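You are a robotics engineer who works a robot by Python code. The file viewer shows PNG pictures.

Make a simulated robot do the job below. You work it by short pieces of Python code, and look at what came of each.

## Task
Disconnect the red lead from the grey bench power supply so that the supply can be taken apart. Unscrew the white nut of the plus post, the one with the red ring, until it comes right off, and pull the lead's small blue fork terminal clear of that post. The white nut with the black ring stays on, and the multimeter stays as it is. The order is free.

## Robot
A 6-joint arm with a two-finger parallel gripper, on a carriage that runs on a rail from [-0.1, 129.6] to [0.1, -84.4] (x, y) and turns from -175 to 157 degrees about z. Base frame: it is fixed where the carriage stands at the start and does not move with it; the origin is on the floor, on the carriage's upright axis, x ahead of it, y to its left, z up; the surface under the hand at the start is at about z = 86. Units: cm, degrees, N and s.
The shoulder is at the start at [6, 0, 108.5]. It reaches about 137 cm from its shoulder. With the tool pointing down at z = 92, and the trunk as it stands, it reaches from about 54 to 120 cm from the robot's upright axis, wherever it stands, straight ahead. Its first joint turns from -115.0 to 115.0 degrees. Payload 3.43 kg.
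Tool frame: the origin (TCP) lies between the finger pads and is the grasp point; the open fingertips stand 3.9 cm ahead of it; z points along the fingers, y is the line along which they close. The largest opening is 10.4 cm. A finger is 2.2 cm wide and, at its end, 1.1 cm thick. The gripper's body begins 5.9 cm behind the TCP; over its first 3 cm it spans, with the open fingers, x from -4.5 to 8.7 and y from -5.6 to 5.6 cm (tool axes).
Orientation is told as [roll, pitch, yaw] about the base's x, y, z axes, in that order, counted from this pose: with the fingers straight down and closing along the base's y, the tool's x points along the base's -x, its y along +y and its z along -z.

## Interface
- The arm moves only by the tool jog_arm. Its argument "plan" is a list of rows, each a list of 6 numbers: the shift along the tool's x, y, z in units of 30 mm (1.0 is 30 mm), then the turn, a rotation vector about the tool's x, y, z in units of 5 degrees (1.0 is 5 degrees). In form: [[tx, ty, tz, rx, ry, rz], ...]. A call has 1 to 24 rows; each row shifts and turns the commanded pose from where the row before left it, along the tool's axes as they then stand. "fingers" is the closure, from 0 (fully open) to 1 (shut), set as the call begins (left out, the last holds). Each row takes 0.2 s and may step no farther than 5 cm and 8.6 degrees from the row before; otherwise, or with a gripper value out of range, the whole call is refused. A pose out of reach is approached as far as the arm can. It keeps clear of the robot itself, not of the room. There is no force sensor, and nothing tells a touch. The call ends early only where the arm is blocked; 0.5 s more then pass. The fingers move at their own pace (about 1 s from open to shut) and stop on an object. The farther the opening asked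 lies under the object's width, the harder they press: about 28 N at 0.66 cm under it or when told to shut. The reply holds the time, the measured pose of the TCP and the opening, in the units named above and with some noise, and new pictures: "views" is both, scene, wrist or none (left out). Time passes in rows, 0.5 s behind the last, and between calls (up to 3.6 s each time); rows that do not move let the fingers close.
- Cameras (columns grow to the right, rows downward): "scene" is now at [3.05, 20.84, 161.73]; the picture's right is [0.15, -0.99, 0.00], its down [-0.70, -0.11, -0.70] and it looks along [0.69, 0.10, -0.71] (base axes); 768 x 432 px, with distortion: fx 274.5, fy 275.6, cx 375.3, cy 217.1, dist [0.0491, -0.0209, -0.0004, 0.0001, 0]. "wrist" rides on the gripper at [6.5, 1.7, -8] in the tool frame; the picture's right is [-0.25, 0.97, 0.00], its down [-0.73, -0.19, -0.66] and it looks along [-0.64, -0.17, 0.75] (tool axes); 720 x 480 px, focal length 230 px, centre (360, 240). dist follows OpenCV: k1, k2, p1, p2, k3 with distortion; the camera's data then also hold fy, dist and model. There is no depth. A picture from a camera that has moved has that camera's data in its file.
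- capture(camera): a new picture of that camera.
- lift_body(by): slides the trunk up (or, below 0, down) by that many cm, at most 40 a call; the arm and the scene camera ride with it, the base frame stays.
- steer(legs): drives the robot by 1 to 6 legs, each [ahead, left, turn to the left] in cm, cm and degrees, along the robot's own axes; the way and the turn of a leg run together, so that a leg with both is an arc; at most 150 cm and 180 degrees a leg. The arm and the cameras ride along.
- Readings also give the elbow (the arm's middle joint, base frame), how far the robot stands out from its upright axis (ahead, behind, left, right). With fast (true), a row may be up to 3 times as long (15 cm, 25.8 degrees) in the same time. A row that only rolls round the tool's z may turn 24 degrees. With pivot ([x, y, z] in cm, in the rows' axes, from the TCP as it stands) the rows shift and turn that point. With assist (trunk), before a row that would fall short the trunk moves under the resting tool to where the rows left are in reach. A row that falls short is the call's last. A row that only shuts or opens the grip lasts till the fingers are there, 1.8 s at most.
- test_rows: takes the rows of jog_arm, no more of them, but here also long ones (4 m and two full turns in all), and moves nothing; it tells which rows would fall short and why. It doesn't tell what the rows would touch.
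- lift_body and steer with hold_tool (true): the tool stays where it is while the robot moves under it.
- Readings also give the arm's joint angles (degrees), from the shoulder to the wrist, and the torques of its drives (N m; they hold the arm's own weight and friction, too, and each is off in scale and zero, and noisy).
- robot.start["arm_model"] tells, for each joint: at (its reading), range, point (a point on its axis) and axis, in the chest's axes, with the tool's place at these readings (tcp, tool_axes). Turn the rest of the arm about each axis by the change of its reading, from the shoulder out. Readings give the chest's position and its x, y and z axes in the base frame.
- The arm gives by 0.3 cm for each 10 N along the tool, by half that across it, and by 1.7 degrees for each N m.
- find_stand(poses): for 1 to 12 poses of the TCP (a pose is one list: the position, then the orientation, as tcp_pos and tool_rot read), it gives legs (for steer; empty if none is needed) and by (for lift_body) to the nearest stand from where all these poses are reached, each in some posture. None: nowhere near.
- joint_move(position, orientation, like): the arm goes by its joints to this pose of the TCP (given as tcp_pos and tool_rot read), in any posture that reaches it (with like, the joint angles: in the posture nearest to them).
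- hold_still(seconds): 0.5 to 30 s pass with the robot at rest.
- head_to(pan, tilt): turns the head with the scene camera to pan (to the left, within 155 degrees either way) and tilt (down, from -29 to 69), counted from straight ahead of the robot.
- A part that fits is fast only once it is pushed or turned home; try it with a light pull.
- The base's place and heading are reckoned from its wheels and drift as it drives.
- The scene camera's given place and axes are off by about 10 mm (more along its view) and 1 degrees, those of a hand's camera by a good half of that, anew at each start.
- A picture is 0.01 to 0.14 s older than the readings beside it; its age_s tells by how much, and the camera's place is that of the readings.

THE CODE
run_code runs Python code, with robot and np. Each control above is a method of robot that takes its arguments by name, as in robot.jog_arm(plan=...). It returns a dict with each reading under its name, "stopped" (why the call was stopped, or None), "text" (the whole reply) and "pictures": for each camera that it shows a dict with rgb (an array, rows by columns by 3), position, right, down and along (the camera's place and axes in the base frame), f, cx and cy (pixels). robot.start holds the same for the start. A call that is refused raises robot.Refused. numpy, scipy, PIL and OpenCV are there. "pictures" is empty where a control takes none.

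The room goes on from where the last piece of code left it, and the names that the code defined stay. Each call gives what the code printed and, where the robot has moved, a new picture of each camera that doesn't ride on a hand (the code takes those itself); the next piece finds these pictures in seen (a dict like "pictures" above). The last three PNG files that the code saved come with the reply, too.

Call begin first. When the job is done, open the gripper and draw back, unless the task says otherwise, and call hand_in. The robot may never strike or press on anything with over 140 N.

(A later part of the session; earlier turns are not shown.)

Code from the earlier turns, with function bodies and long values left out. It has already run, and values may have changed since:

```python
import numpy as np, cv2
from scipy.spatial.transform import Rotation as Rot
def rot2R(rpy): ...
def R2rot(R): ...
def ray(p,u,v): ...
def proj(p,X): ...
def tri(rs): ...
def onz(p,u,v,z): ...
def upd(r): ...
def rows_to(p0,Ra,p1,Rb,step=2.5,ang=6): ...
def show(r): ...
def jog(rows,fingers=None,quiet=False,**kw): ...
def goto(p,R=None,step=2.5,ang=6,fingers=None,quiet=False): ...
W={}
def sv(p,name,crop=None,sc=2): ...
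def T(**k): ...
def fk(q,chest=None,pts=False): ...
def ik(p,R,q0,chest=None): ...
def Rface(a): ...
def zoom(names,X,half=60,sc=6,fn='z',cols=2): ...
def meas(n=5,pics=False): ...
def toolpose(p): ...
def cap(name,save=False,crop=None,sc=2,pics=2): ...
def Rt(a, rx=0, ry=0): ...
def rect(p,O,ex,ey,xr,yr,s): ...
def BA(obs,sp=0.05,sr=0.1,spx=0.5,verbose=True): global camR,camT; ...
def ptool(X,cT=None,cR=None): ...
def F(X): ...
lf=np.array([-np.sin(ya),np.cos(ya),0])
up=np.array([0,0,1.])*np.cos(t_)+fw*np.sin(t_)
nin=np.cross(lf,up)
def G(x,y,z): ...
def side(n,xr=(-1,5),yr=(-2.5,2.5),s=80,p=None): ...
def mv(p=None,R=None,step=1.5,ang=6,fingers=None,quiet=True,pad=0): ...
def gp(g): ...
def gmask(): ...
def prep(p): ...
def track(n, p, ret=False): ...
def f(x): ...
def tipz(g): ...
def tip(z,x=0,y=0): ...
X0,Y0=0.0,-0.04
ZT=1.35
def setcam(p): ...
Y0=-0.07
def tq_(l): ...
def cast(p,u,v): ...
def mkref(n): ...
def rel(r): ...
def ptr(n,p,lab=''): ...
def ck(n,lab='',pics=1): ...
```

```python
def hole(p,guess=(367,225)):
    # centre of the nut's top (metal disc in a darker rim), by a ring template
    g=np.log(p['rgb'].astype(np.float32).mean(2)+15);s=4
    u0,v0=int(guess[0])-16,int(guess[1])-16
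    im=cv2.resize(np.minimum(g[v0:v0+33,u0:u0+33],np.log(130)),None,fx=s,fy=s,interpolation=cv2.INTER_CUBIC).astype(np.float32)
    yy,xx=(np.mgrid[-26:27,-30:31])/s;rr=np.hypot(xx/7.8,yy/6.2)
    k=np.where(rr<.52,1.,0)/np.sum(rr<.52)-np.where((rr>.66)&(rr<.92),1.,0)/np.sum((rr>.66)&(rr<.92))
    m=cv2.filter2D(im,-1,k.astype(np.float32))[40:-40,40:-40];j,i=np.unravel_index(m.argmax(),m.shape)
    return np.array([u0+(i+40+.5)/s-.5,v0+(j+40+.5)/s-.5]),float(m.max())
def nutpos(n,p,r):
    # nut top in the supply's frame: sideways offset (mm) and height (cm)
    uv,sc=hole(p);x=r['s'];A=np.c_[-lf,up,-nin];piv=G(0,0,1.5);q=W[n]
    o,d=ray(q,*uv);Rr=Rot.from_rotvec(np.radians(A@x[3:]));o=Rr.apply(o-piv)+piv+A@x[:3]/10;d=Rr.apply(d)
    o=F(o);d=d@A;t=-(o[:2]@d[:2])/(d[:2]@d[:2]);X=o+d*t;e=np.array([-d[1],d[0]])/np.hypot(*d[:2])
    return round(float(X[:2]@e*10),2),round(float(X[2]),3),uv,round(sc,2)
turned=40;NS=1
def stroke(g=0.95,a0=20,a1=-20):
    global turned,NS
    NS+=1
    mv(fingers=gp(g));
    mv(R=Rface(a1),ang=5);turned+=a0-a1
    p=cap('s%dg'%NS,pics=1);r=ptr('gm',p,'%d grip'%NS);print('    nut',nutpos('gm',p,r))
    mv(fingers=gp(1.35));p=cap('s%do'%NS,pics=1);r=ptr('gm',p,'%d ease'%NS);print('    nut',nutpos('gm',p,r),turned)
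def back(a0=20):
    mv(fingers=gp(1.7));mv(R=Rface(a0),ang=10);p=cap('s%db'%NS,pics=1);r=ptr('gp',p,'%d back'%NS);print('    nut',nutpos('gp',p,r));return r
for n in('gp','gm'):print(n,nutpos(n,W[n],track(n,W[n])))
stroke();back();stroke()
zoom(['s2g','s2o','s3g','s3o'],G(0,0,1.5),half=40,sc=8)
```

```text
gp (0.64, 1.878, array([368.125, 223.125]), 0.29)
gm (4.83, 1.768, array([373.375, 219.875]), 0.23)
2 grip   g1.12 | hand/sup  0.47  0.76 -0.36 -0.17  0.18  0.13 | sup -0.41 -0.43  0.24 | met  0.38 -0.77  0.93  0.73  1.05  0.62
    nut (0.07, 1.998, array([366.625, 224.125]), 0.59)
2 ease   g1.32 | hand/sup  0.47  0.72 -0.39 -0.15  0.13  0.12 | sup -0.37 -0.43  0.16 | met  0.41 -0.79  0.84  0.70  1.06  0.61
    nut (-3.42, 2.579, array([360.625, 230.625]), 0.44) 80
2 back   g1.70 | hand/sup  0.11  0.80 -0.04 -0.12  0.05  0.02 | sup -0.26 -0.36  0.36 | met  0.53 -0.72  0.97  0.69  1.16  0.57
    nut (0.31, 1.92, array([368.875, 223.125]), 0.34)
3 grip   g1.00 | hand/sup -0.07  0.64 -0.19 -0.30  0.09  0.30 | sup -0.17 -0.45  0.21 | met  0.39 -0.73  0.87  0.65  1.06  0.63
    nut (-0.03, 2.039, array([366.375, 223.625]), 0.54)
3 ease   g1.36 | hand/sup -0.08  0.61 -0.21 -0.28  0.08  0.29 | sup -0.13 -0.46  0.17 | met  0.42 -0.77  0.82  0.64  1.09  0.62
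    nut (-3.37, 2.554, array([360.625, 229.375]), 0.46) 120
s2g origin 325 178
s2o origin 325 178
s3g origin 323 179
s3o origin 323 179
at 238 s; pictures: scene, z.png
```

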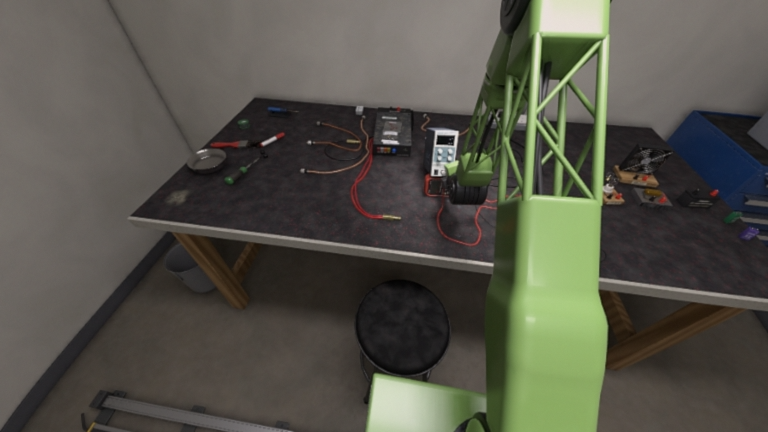

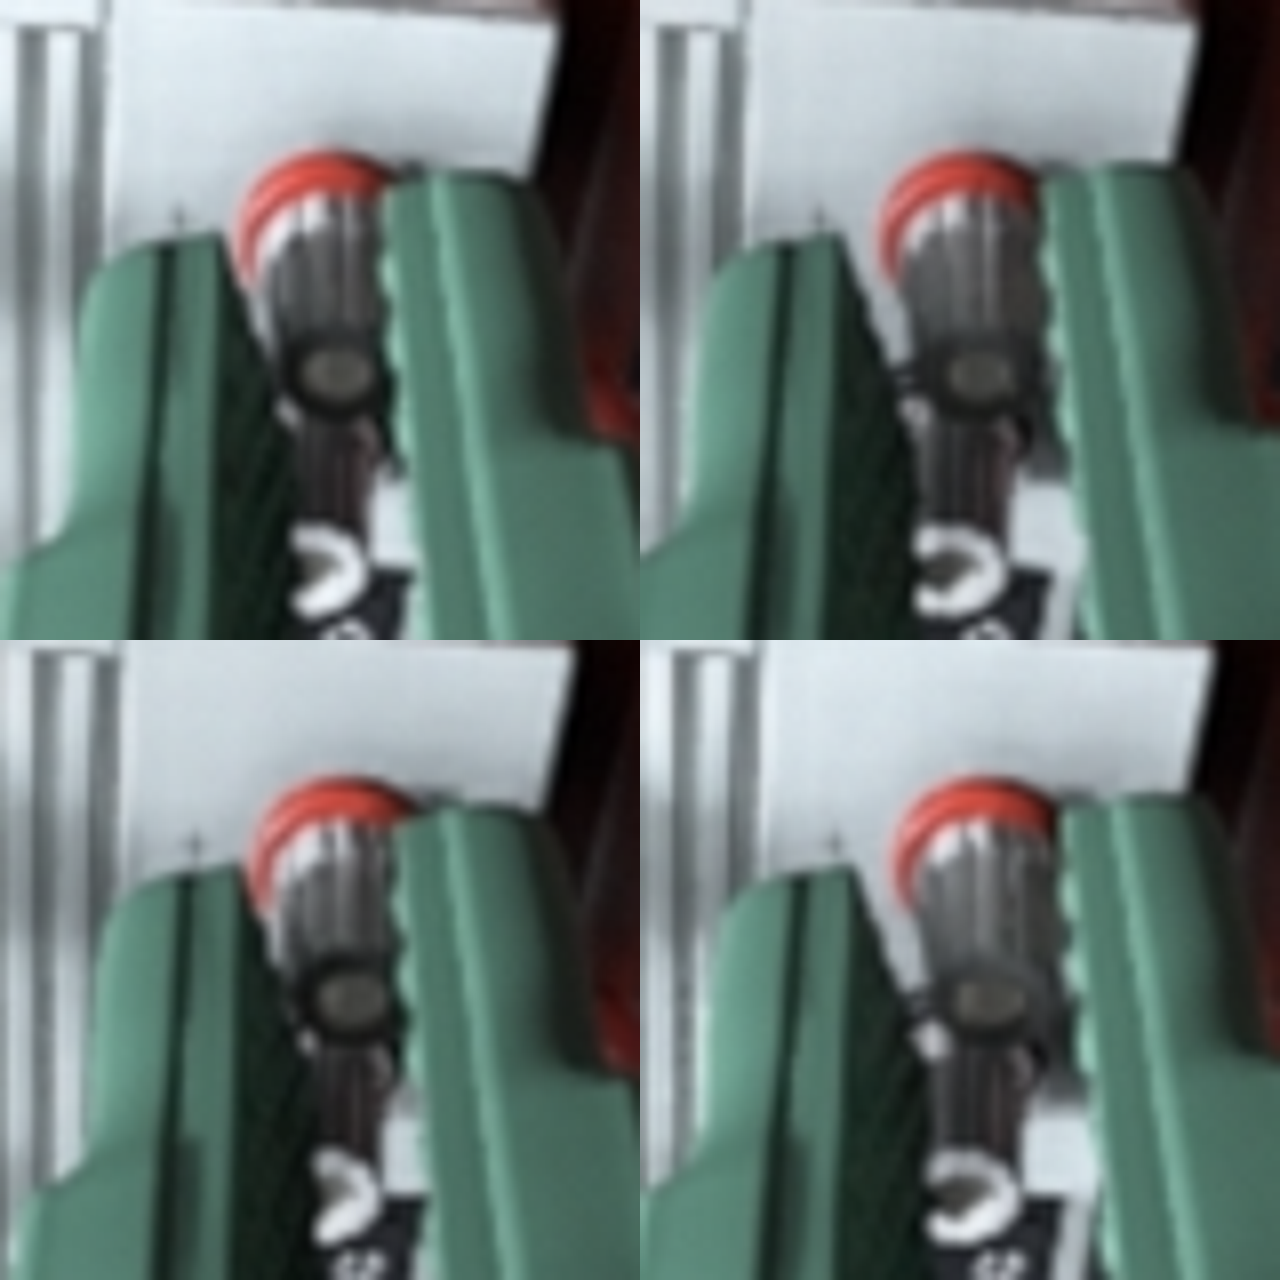

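```python
def hole(p,guess=(367,224.5),rad=3.5):
    g=np.log(p['rgb'].astype(np.float32).mean(2)+15);s=4
    u0,v0=int(guess[0])-16,int(guess[1])-16
    im=cv2.resize(np.minimum(g[v0:v0+33,u0:u0+33],np.log(105)),None,fx=s,fy=s,interpolation=cv2.INTER_CUBIC).astype(np.float32)
    yy,xx=(np.mgrid[-26:27,-30:31])/s;rr=np.hypot(xx/7.8,yy/6.2)
    k=np.where(rr<.52,1.,0)/np.sum(rr<.52)-np.where((rr>.66)&(rr<.92),1.,0)/np.sum((rr>.66)&(rr<.92))
    m=cv2.filter2D(im,-1,k.astype(np.float32));J,I=np.mgrid[:m.shape[0],:m.shape[1]];U=u0+(I+.5)/s-.5;V=v0+(J+.5)/s-.5
    m[np.hypot(U-guess[0],V-guess[1])>rad]=-9;j,i=np.unravel_index(m.argmax(),m.shape)
    return np.array([U[j,i],V[j,i]]),float(m.max())
LOG=[]
def stroke(g=0.9,a0=20,a1=-20):
    global turned,NS
    NS+=1
    mv(fingers=gp(g))
    mv(R=Rface(a1),ang=5);turned+=a0-a1
    p=cap('s%dg'%NS,pics=1);r=track('gm',p);n1=nutpos('gm',p,r);g1=p['gap']
    mv(fingers=gp(1.35));p=cap('s%do'%NS,pics=1);r2=track('gm',p);n2=nutpos('gm',p,r2)
    a,b=rel(r2);f=lambda v:' '.join('%5.2f'%x for x in v)
    print(NS,turned,'gap',g1,'hand',f(r['s'][:3]),'| sup',f(a[:3]),'| met',f(b[3:]),'| nut',n1[:2],n2[:2],n1[2],n2[2]-n1[2],n2[3])
    LOG.append((turned,n1[1],n2[1]))
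    return np.linalg.norm(n2[2]-n1[2])<1.1 and abs(n2[0])<.7 and n2[3]>.15 and np.abs(b[3:]).max()<DR
def back(a0=20):
    mv(fingers=gp(1.7));mv(R=Rface(a0),ang=10);p=cap('s%db'%NS,pics=1);r=track('gp',p);print('      back',r['s'][:3].round(2));return r
DR=1.8
for n in['s2o','s3o']:print(nutpos('gm',W[n],track('gm',W[n])))
for i in range(6):
    back()
    if not stroke(): print('HALT');break
zoom(['s3g','s%dg'%NS,'s3o','s%do'%NS],G(0,0,1.5),half=40,sc=8)
```

```text
(0.54, 2.022, array([367.375, 224.375]), 0.42)
(0.01, 2.015, array([366.375, 223.375]), 0.25)
      back [0.76 0.71 0.38]
4 160 gap 1.13 hand  0.67  0.88 -0.07 | sup -0.16 -0.47  0.17 | met  0.62  1.18  0.60 | nut (-0.04, 2.024) (0.25, 2.052) [366.625 224.375] [0.5  0.25] 0.39
      back [0.15 0.76 0.28]
5 200 gap 1.02 hand -0.39  0.66 -0.49 | sup  0.02 -0.50  0.38 | met  0.69  1.17  0.63 | nut (0.02, 2.05) (0.85, 2.01) [366.625 223.625] [ 2.  -0.5] 0.24
HALT
s3g origin 323 179
s5g origin 324 179
s3o origin 323 179
s5o origin 326 179
at 251 s; pictures: scene, z.png
```

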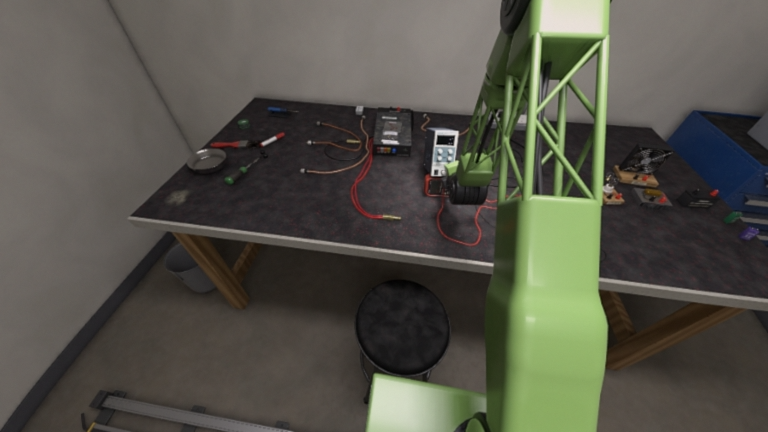

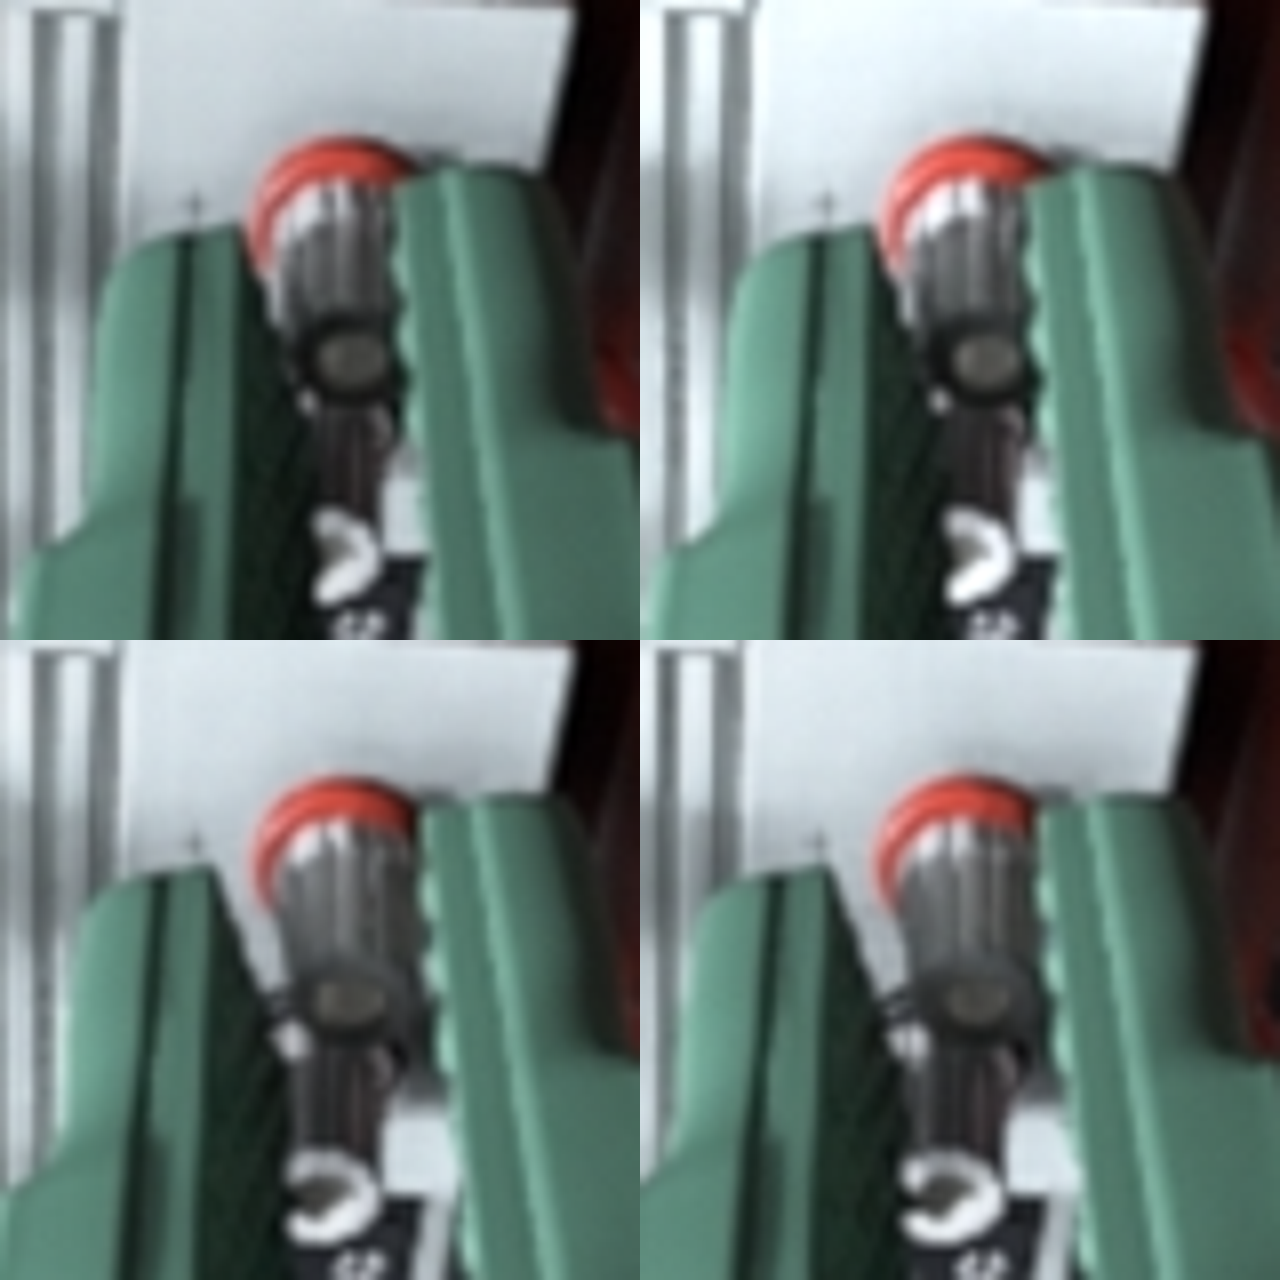

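```python
def stroke(g=0.9,a0=20,a1=-20):
    global turned,NS
    NS+=1
    mv(fingers=gp(g))
    mv(R=Rface(a1),ang=5);turned+=a0-a1
    p=cap('s%dg'%NS,pics=1);r=track('gm',p);n1=nutpos('gm',p,r);g1=p['gap']
    mv(fingers=gp(1.3));p=cap('s%do'%NS,pics=1);r2=track('gm',p);n2=nutpos('gm',p,r2)
    a,b=rel(r2);f=lambda v:' '.join('%5.2f'%x for x in v)
    print(NS,turned,'gap',g1,'hand',f(r['s'][:3]),'>',f(r2['s'][:3]),'| sup',f(a[:3]),'| met',f(b[3:]),'| nut',n1[:2],n2[:2],n1[2],n2[3])
    LOG.append((turned,n1[1],n2[1]))
    return abs(n1[0])<.45 and abs(n2[0])<.8 and abs(n2[1]-n1[1])<.1 and n2[3]>.15 and np.abs(b[3:]).max()<DR
Y0=-0.09;mv(tip(ZT,X0,Y0),fingers=gp(1.7))
for i in range(5):
    back()
    if not stroke(): print('HALT');break
zoom(['s3g','s%dg'%NS,'s3o','s%do'%NS],G(0,0,1.5),half=40,sc=8)
```

```text
back [-0.19  0.7  -0.32]
6 240 gap 1.1 hand -0.15  0.57 -0.48 > -0.16  0.57 -0.49 | sup -0.03 -0.50  0.44 | met  0.73  1.16  0.64 | nut (0.04, 2.048) (0.61, 2.054) [366.375 223.875] 0.35
      back [ 0.09  0.31 -0.34]
7 280 gap 1.0 hand -0.01  0.67 -0.36 > -0.03  0.65 -0.37 | sup -0.01 -0.51  0.37 | met  0.64  1.18  0.66 | nut (0.09, 2.039) (0.38, 2.044) [366.625 223.875] 0.35
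      back [ 0.08  0.09 -0.12]
8 320 gap 1.13 hand  0.31  0.72 -0.43 >  0.29  0.70 -0.49 | sup -0.08 -0.56  0.33 | met  0.69  1.20  0.69 | nut (0.06, 2.062) (0.37, 2.062) [366.625 224.625] 0.39
      back [-0.39  0.15 -0.44]
9 360 gap 1.0 hand -0.19  0.56 -0.78 > -0.22  0.53 -0.82 | sup -0.11 -0.57  0.51 | met  0.77  1.22  0.68 | nut (0.16, 2.07) (0.47, 2.073) [366.625 224.375] 0.32
      back [ 0.34  0.76 -0.11]
10 400 gap 1.13 hand  0.23  0.73 -0.32 >  0.28  0.68 -0.28 | sup -0.10 -0.59  0.34 | met  0.71  1.30  0.70 | nut (0.05, 2.081) (0.39, 2.083) [366.625 224.625] 0.41
s3g origin 323 179
s10g origin 325 179
s3o origin 323 179
s10o origin 325 179
at 284 s; pictures: scene, z.png
```

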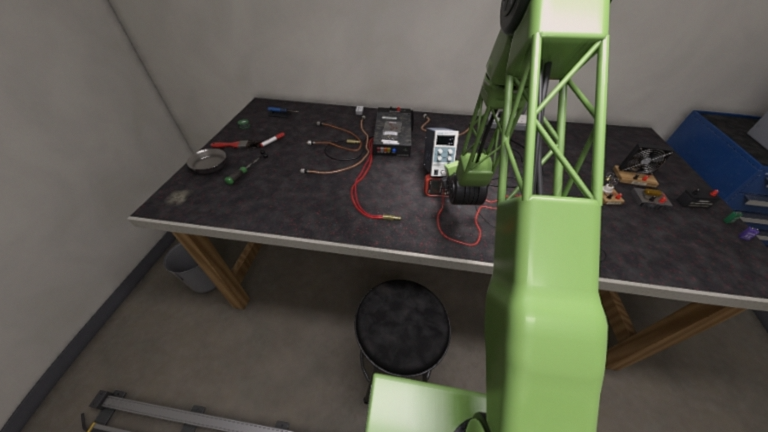

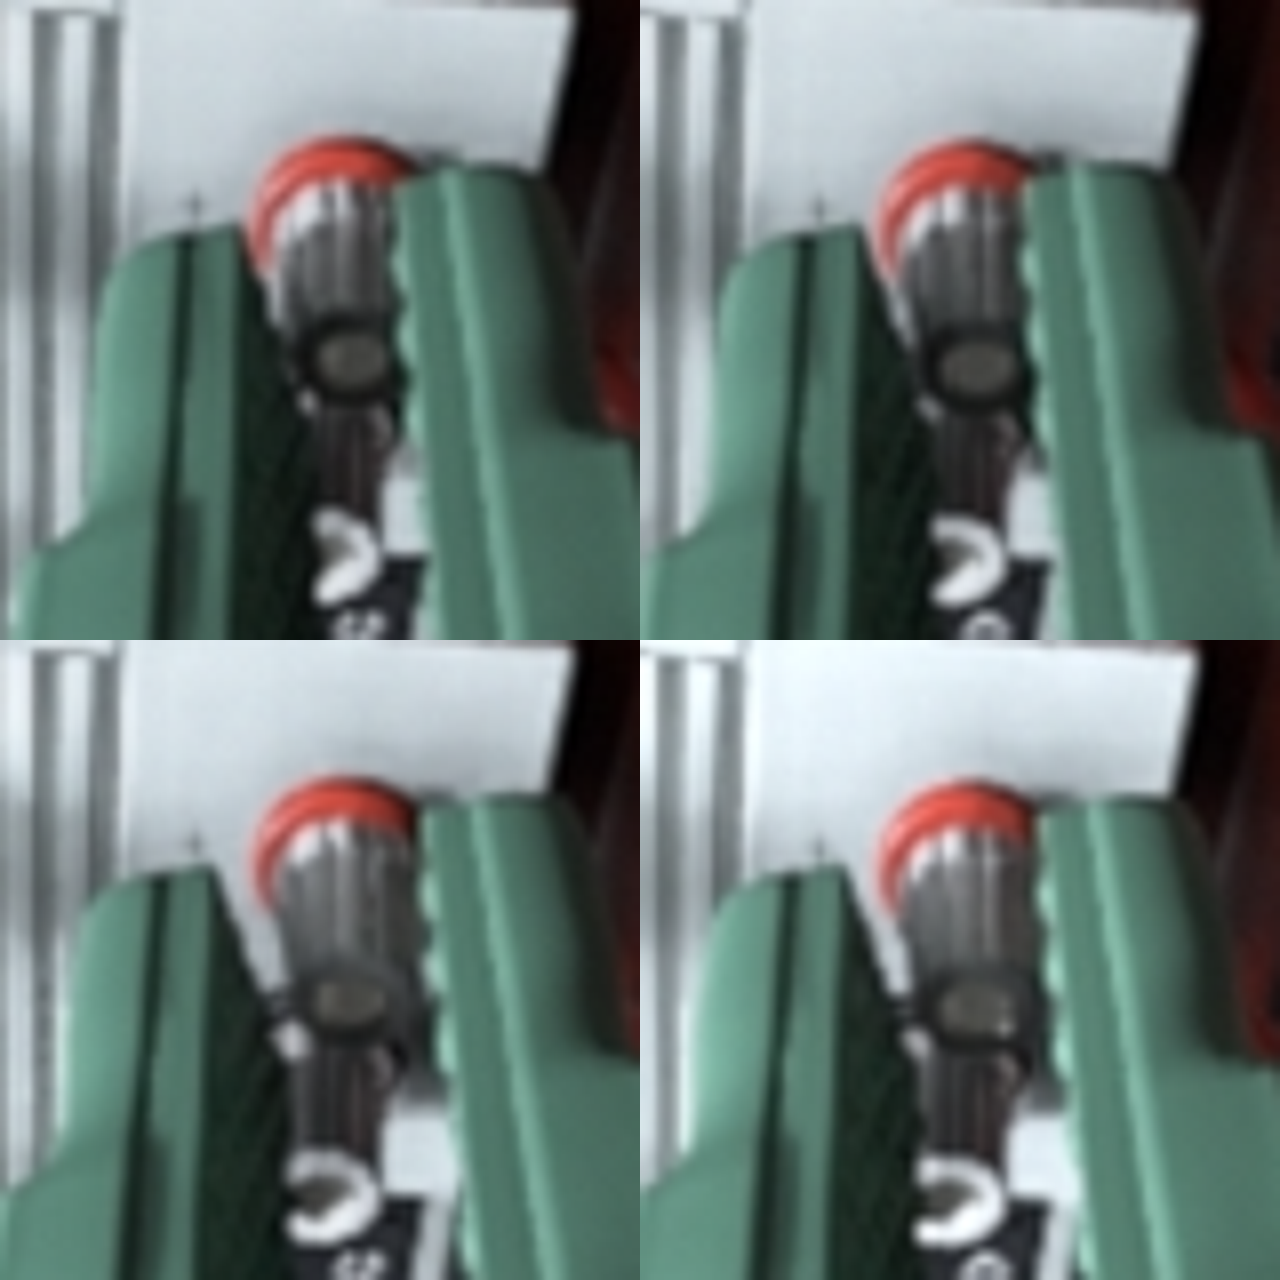

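```python
HG=[367,224.7]
def nutpos(n,p,r):
    uv,sc=hole(p,HG);x=r['s'];A=np.c_[-lf,up,-nin];piv=G(0,0,1.5);q=W[n]
    o,d=ray(q,*uv);Rr=Rot.from_rotvec(np.radians(A@x[3:]));o=Rr.apply(o-piv)+piv+A@x[:3]/10;d=Rr.apply(d)
    o=F(o);d=d@A;t=-(o[:2]@d[:2])/(d[:2]@d[:2]);X=o+d*t;e=np.array([-d[1],d[0]])/np.hypot(*d[:2])
    return round(float(X[:2]@e*10),2),round(float(X[2]),3),uv,round(sc,2)
def run(n):
    for i in range(n):
        back()
        ok=stroke();HG[1]=0.5*HG[1]+0.5*hole(W['s%dg'%NS],HG)[0][1]
        if not ok: print('HALT');break
    zoom(['s%db'%(NS-1),'s%dg'%NS,'s%do'%(NS-1),'s%do'%NS],G(0,0,1.5),half=40,sc=8)
run(8)
```

```text
back [-0.47  0.61 -0.65]
11 440 gap 1.11 hand -0.38  0.51 -0.82 > -0.35  0.50 -0.82 | sup -0.18 -0.59  0.48 | met  0.79  1.30  0.70 | nut (0.31, 2.092) (0.19, 2.087) [366.875 224.375] 0.27
      back [-0.2   0.55 -0.56]
12 480 gap 0.98 hand  0.01  0.64 -0.51 >  0.00  0.62 -0.54 | sup -0.18 -0.61  0.30 | met  0.72  1.32  0.71 | nut (-0.06, 2.091) (0.68, 2.097) [366.375 224.625] 0.37
      back [ 0.27  0.93 -0.05]
13 520 gap 1.18 hand  0.24  0.72 -0.30 >  0.21  0.66 -0.33 | sup -0.05 -0.64  0.33 | met  0.66  1.38  0.71 | nut (0.05, 2.083) (0.25, 2.087) [366.625 224.625] 0.33
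      back [ 0.15  0.27 -0.1 ]
14 560 gap 1.11 hand  0.22  0.71 -0.29 >  0.22  0.68 -0.15 | sup -0.23 -0.64  0.17 | met  0.69  1.37  0.76 | nut (0.18, 2.111) (0.35, 2.129) [366.875 224.875] 0.32
      back [-0.03  0.9  -0.31]
15 600 gap 1.01 hand  0.07  0.66 -0.34 >  0.06  0.66 -0.39 | sup -0.12 -0.63  0.31 | met  0.61  1.36  0.73 | nut (0.06, 2.127) (0.34, 2.15) [366.625 224.875] 0.34
      back [-0.12  0.53  0.04]
16 640 gap 1.17 hand -0.05  0.65 -0.25 > -0.02  1.03 -0.59 | sup -0.11 -0.65  0.29 | met  0.60  1.43  0.72 | nut (0.07, 2.127) (0.51, 2.161) [366.625 224.625] 0.33
      back [ 0.55  0.43 -0.69]
17 680 gap 0.99 hand -0.00  0.61 -0.51 > -0.01  0.59 -0.54 | sup -0.18 -0.66  0.29 | met  0.60  1.38  0.75 | nut (-0.02, 2.141) (0.14, 2.141) [366.375 225.125] 0.32
      back [ 0.22  1.   -0.33]
18 720 gap 1.17 hand  0.19  0.71 -0.40 >  0.13  0.73 -0.40 | sup  0.09 -0.63  0.20 | met  0.60  1.42  0.73 | nut (0.17, 2.128) (0.58, 2.118) [366.875 225.125] 0.38
s17b origin 325 177
s18g origin 324 178
s17o origin 325 179
s18o origin 326 182
at 337 s; pictures: scene, z.png
```

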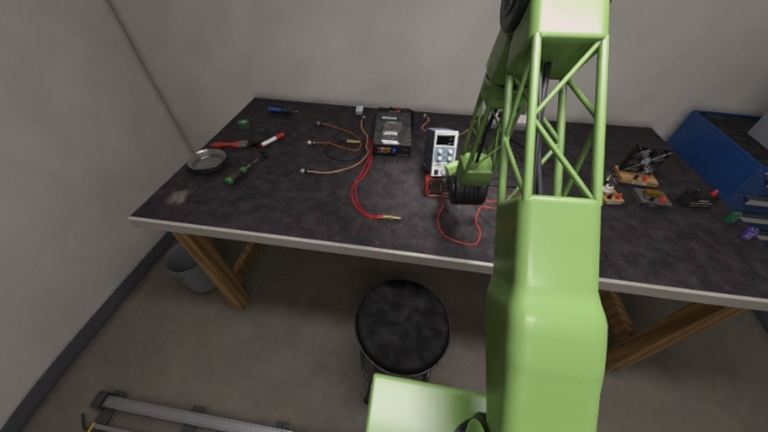

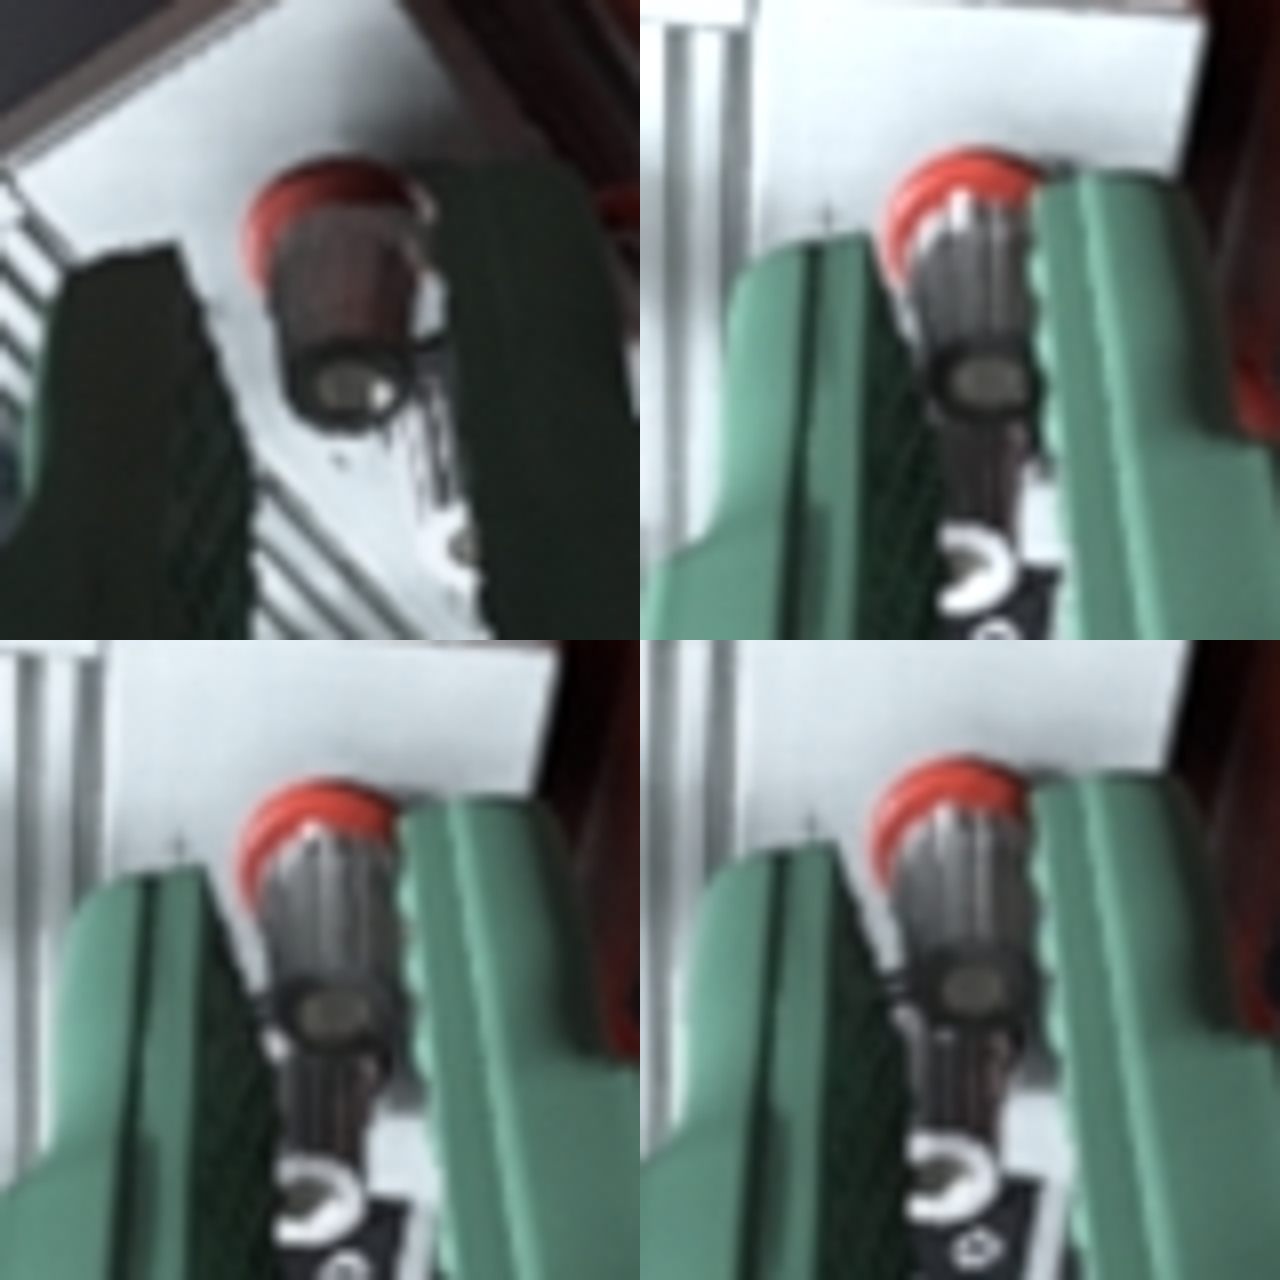

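```python
DR=2.2
run(9);sv(W['s%db'%(NS-1)],'w')
```

```text
back [-0.05  0.29 -0.35]
19 760 gap 1.02 hand  0.11  0.64 -0.31 >  0.06  0.60 -0.34 | sup  0.21 -0.62  0.22 | met  0.57  1.42  0.73 | nut (-0.06, 2.17) (0.26, 2.156) [366.375 225.375] 0.28
      back [-0.28  0.68 -0.1 ]
20 800 gap 1.16 hand -0.20  0.56 -0.26 > -0.22  0.55 -0.29 | sup  0.19 -0.62  0.44 | met  0.59  1.35  0.77 | nut (0.12, 2.171) (0.57, 2.174) [366.625 224.875] 0.36
      back [-0.38  0.7  -0.43]
21 840 gap 1.03 hand -0.34  0.65 -0.59 > -0.32  0.81 -0.58 | sup  0.10 -0.63  0.46 | met  0.70  1.35  0.80 | nut (-0.01, 2.176) (0.82, 2.183) [366.625 225.125] 0.34
HALT
s20b origin 327 178
s21g origin 326 177
s20o origin 324 177
s21o origin 326 177
at 358 s; pictures: scene, z.png, w.png
```

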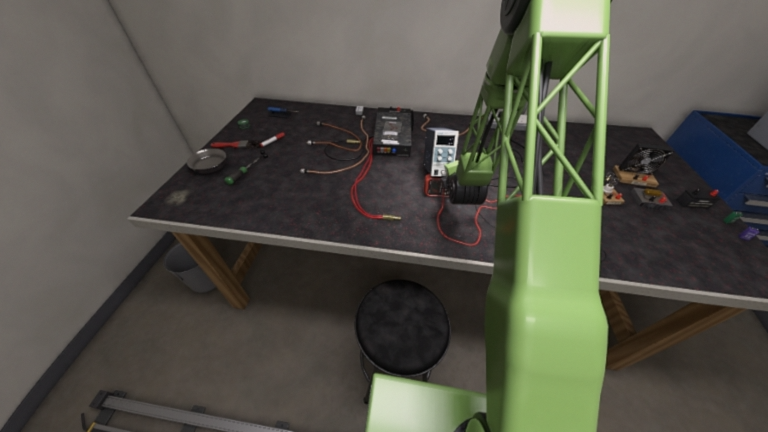

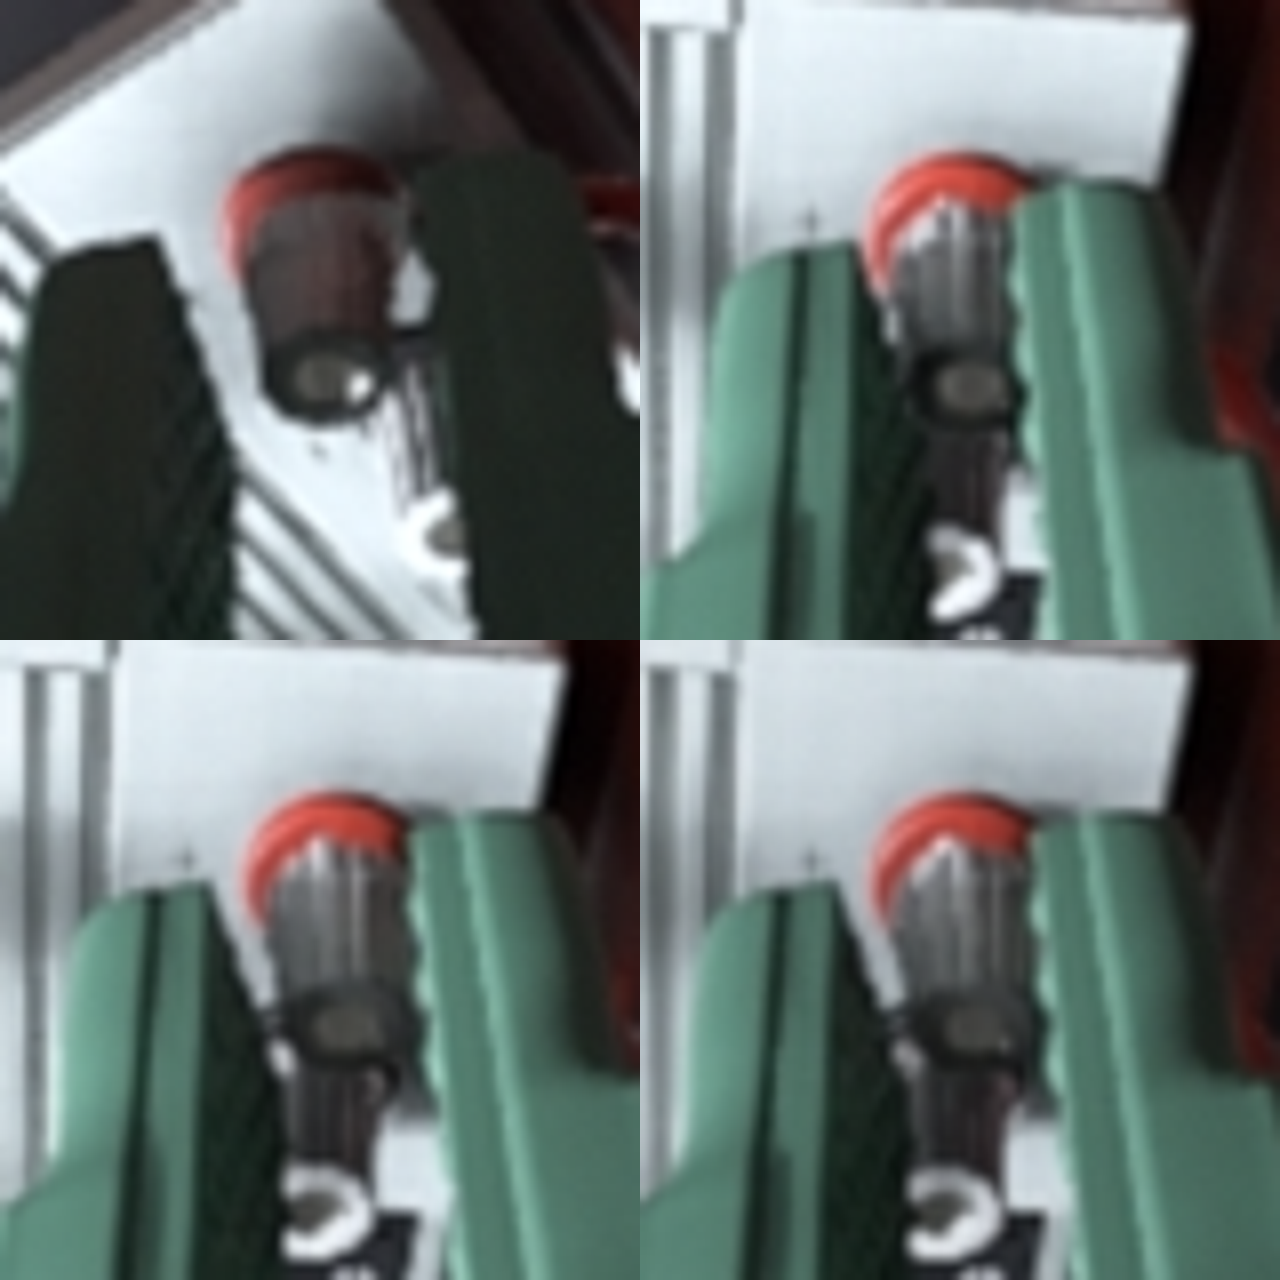

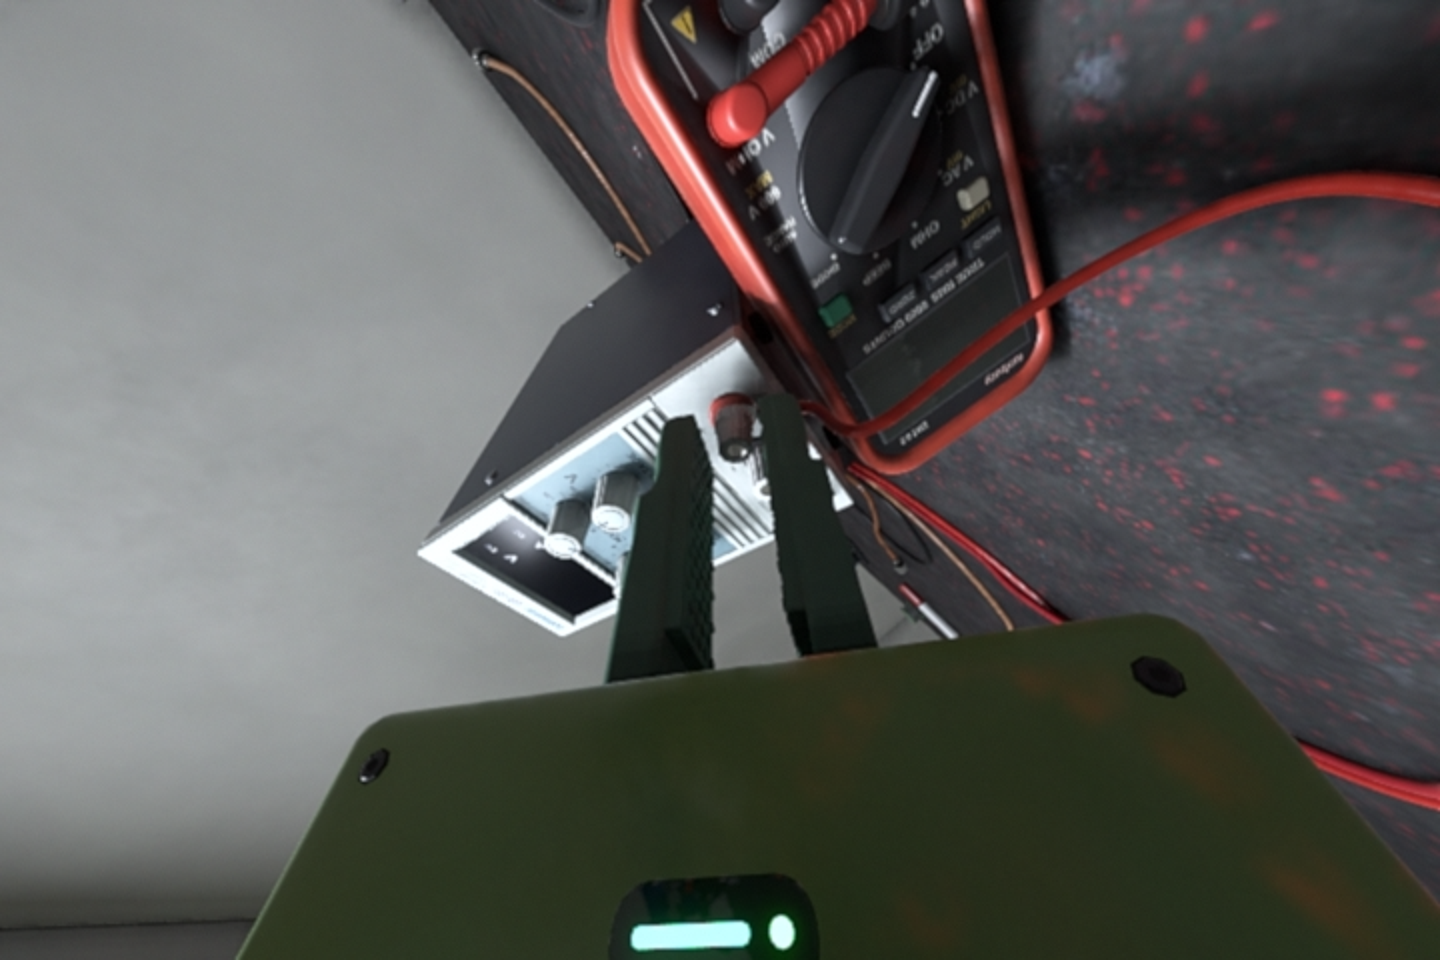

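```python
def stroke(g=0.9,a0=20,a1=-20):
    global turned,NS
    NS+=1
    mv(fingers=gp(g))
    mv(R=Rface(a1),ang=5);turned+=a0-a1
    p=cap('s%dg'%NS,pics=1);r=track('gm',p);n1=nutpos('gm',p,r);g1=p['gap']
    mv(fingers=gp(1.3));p=cap('s%do'%NS,pics=1);r2=track('gm',p);n2=nutpos('gm',p,r2)
    a,b=rel(r2);f=lambda v:' '.join('%5.2f'%x for x in v)
    print(NS,turned,'gap',g1,'hand',f(r['s'][:3]),'>',f(r2['s'][:3]),'| sup',f(a[:3]),'| met',f(b[3:]),'| nut',n1[:2],n2[:2],n1[2],n2[3])
    LOG.append((turned,n1[1],n2[1]))
    ex=2.0+turned/360*0.073
    return abs(n1[0])<.4 and -.2<n2[0]<.95 and abs(n2[1]-n1[1])<.07 and abs(n1[1]-ex)<.05 and n2[3]>.15 and np.abs(b[3:]).max()<DR and 0.85<g1<1.25
Y0=-0.10;ZT=1.38;mv(tip(ZT,X0,Y0),fingers=gp(1.7))
run(8)
```

```text
back [-0.39  0.35  0.27]
22 880 gap 1.18 hand -0.38  0.52 -0.08 > -0.38  0.52 -0.08 | sup  0.14 -0.66  0.45 | met  0.62  1.44  0.76 | nut (0.16, 2.168) (0.99, 2.223) [366.625 224.375] 0.4
HALT
s21b origin 326 180
s22g origin 323 178
s21o origin 326 177
s22o origin 323 178
at 366 s; pictures: scene, z.png
```

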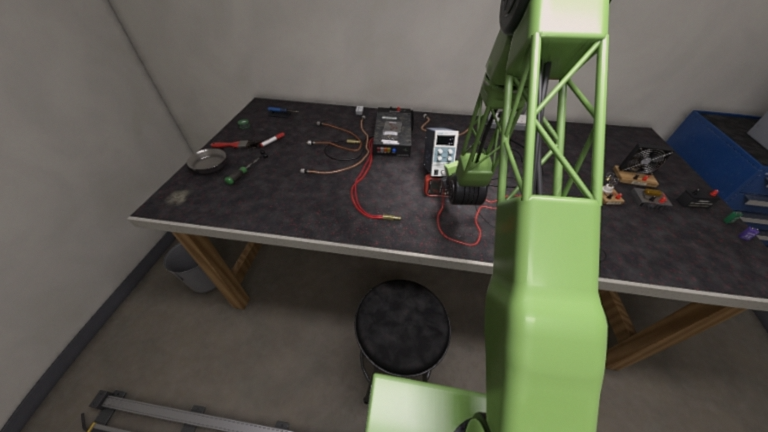

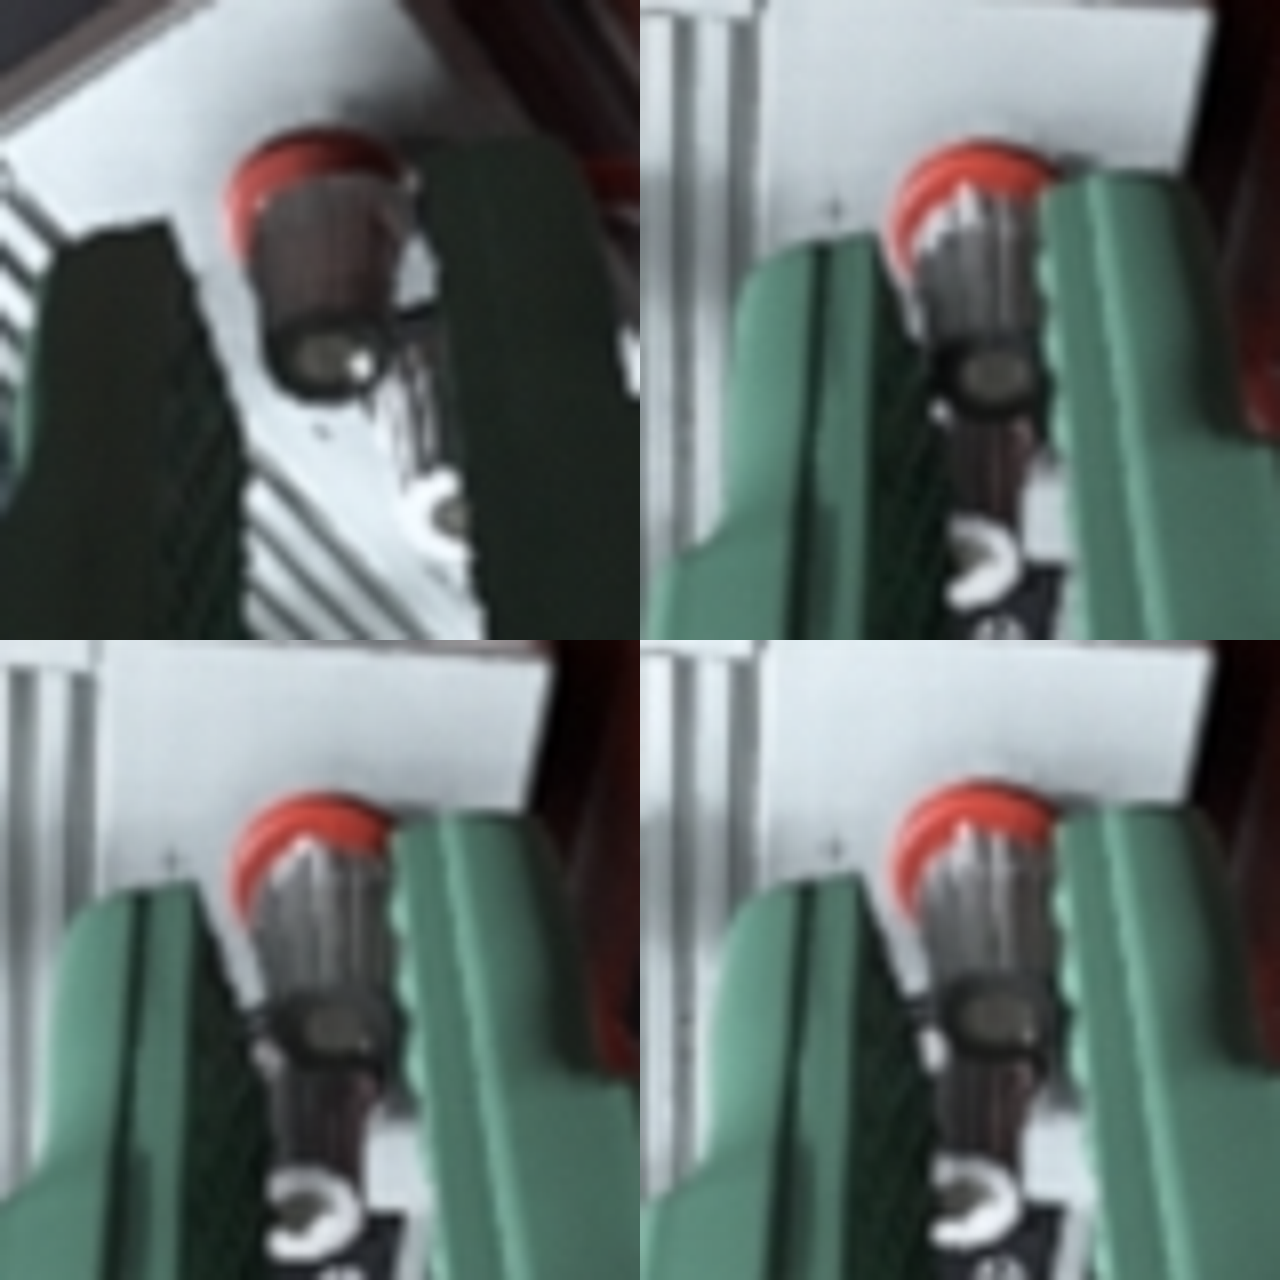

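```python
def hole(p,guess=(367,224.5),rad=6):
    a=p['rgb'].astype(np.float32);a=cv2.GaussianBlur(a,(0,0),.7)
    y=np.minimum(a[...,0],a[...,1])-a[...,2]
    V,U=np.mgrid[:480,:720];c=np.array(guess,float)
    for _ in range(6):
        m=np.hypot((U-c[0])/6.5,(V-c[1])/5.5)<1;w=np.clip(y[m]-2.5,0,9)
        c=np.array([w@U[m],w@V[m]])/max(w.sum(),1e-6)
    return c,float(w.sum()/1000)
for k in range(2,NS+1):
    o=[]
    for s_ in 'go':
        p=W['s%d%s'%(k,s_)];r=track('gm',p);o.append(nutpos('gm',p,r))
    print(k,o[0][:2],o[1][:2],o[0][3],o[1][3])
```

```text
2 (-0.32, 2.06) (-80.38, 13.596) 0.01 0.0
3 (-1.0, 2.079) (-0.61, 2.065) 0.0 0.01
4 (-0.44, 2.112) (-0.64, 2.028) 0.01 0.0
5 (-0.18, 2.087) (-0.33, 2.133) 0.01 0.0
6 (-0.49, 2.115) (-79.29, 13.631) 0.0 0.0
7 (-0.74, 2.061) (-79.68, 13.65) 0.0 0.0
8 (-0.87, 2.125) (-0.94, 2.101) 0.0 0.0
9 (-0.28, 2.309) (-1.03, 2.118) 0.0 0.0
10 (0.66, 1.968) (-0.61, 2.201) 0.0 0.0
11 (-0.51, 2.178) (-0.87, 2.096) 0.01 0.0
12 (-0.11, 2.122) (-0.21, 2.151) 0.0 0.0
13 (-0.5, 2.055) (-0.8, 2.143) 0.0 0.0
14 (-0.33, 2.117) (-0.93, 2.117) 0.0 0.01
15 (-0.47, 2.111) (-0.9, 2.22) 0.0 0.0
16 (-0.4, 2.122) (-0.17, 2.136) 0.01 0.0
17 (-0.51, 2.243) (-0.63, 2.188) 0.0 0.01
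18 (-0.74, 2.15) (1.0, 2.174) 0.0 0.0
19 (-0.61, 2.224) (-79.25, 13.707) 0.01 0.0
20 (0.53, 2.265) (0.05, 2.206) 0.0 0.01
21 (-0.17, 2.338) (-79.34, 13.697) 0.0 0.0
22 (0.15, 2.235) (-0.26, 2.21) 0.0 0.0
at 366 s; pictures: none, as the robot has not moved
```

```python
def hole(p,guess=(367,224.5),rad=3.5):
    g=np.log(p['rgb'].astype(np.float32).mean(2)+15);s=4
    u0,v0=int(guess[0])-16,int(guess[1])-16
    im=cv2.resize(np.minimum(g[v0:v0+33,u0:u0+33],np.log(105)),None,fx=s,fy=s,interpolation=cv2.INTER_CUBIC).astype(np.float32)
    yy,xx=(np.mgrid[-26:27,-30:31])/s;rr=np.hypot(xx/7.8,yy/6.2)
    k=np.where(rr<.52,1.,0)/np.sum(rr<.52)-np.where((rr>.66)&(rr<.92),1.,0)/np.sum((rr>.66)&(rr<.92))
    m=cv2.filter2D(im,-1,k.astype(np.float32));J,I=np.mgrid[:m.shape[0],:m.shape[1]];U=u0+(I+.5)/s-.5;V=v0+(J+.5)/s-.5
    m[np.hypot(U-guess[0],V-guess[1])>rad]=-9;j,i=np.unravel_index(m.argmax(),m.shape)
    return np.array([U[j,i],V[j,i]]),float(m.max())
def shift(pa,pb,box,ch):
    s=6;u0,v0,u1,v1=box
    def im(p):
        a=p['rgb'][v0-5:v1+5,u0-5:u1+5].astype(np.float32)
        if ch=='red': g=a[...,0]-a[...,1]
        else:
            g=np.log(np.minimum(a.mean(2),105)+15);g=g-cv2.GaussianBlur(g,(0,0),2.5)
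        return cv2.resize(g.astype(np.float32),None,fx=s,fy=s,interpolation=cv2.INTER_CUBIC)
    m=cv2.matchTemplate(im(pb)[s:-s,s:-s],im(pa)[5*s:-5*s,5*s:-5*s],cv2.TM_CCOEFF_NORMED);_,mx,_,(i,j)=cv2.minMaxLoc(m)
    return np.array([i,j])/s-4,mx
def seat(pa,pb):
    v=int(round(HG[1]));a,ma=shift(pa,pb,(361,v-6,372,v+6),'g');b,mb=shift(pa,pb,(351,192,368,203),'red')
    return (a-b).round(2),round(ma,2)
for k in range(12,NS+1): print(k,seat(W['s%do'%(k-1)],W['s%do'%k]),seat(W['s%dg'%k],W['s%do'%k]))
```

```text
12 (array([0.33, 0.17]), 0.8) (array([0.83, 0.33]), 0.78)
13 (array([-0.5 , -0.33]), 0.89) (array([0.  , 0.33]), 0.88)
14 (array([0.33, 0.17]), 0.93) (array([0., 0.]), 0.86)
15 (array([-0.17,  0.17]), 0.96) (array([0.33, 0.33]), 0.85)
16 (array([0.  , 0.17]), 0.88) (array([0. , 0.5]), 0.73)
17 (array([-0.17,  0.  ]), 0.85) (array([0.17, 0.17]), 0.82)
18 (array([ 0.33, -0.5 ]), 0.8) (array([ 0.33, -0.17]), 0.86)
19 (array([-0.17,  0.33]), 0.85) (array([0.17, 0.17]), 0.8)
20 (array([0.33, 0.17]), 0.91) (array([0.  , 0.33]), 0.86)
21 (array([0.33, 0.33]), 0.93) (array([1. , 0.5]), 0.75)
22 (array([0.33, 0.  ]), 0.92) (array([0.17, 0.33]), 0.82)
at 366 s; pictures: none, as the robot has not moved
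```

```python
def stroke(g=0.9,a0=20,a1=-20):
    global turned,NS
    NS+=1
    mv(fingers=gp(g))
    mv(R=Rface(a1),ang=5);turned+=a0-a1
    p=cap('s%dg'%NS,pics=1);r=track('gm',p);n1=nutpos('gm',p,r);g1=p['gap']
    mv(fingers=gp(1.3));p=cap('s%do'%NS,pics=1);r2=track('gm',p)
    se,sc=seat(W['s%do'%(NS-1)],p)
    a,b=rel(r2);f=lambda v:' '.join('%5.2f'%x for x in v)
    ex=2.0+turned/360*0.073
    print(NS,turned,'gap',g1,'hand',f(r['s'][:3]),'| sup',f(a[:3]),'| met',f(b[3:]),'| nut',n1[:2],round(ex,3),'seat',se,sc)
    LOG.append((turned,n1[1]))
    return abs(n1[0])<.4 and np.abs(se).max()<.8 and sc>.7 and abs(n1[1]-ex)<.05 and np.abs(b[3:]).max()<DR and 0.85<g1<1.27
run(9)
```

```text
back [-0.03  0.   -0.14]
23 920 gap 1.16 hand  0.12  0.36 -0.34 | sup  0.04 -0.68  0.30 | met  0.51  1.48  0.81 | nut (0.34, 2.218) 2.187 seat [ 0.   -0.17] 0.88
      back [-0.31  0.7   0.12]
24 960 gap 0.99 hand -0.22  0.78 -0.00 | sup  0.02 -0.67  0.25 | met  0.58  1.49  0.80 | nut (-0.24, 2.167) 2.195 seat [0.17 0.  ] 0.94
      back [-0.36  0.46  0.1 ]
25 1000 gap 1.16 hand -0.21  0.40 -0.14 | sup  0.08 -0.69  0.22 | met  0.52  1.56  0.80 | nut (0.31, 2.186) 2.203 seat [0. 0.] 0.93
      back [-0.2  -0.15 -0.07]
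26 1040 gap 1.15 hand  0.26  0.55 -0.34 | sup -0.08 -0.71  0.33 | met  0.52  1.50  0.84 | nut (0.18, 2.173) 2.211 seat [-0.17 -0.17] 0.93
      back [ 0.11  0.27 -0.04]
27 1080 gap 0.97 hand -0.09  0.21 -0.16 | sup -0.07 -0.73  0.21 | met  0.43  1.54  0.82 | nut (0.32, 2.242) 2.219 seat [-0.33  0.  ] 0.88
      back [-0.05  0.34 -0.06]
28 1120 gap 1.15 hand  0.11  0.57 -0.25 | sup -0.06 -0.74  0.28 | met  0.43  1.63  0.86 | nut (0.15, 2.155) 2.227 seat [0.17 0.  ] 0.89
HALT
s27b origin 325 181
s28g origin 325 181
s27o origin 325 179
s28o origin 325 181
at 406 s; pictures: scene, z.png
```

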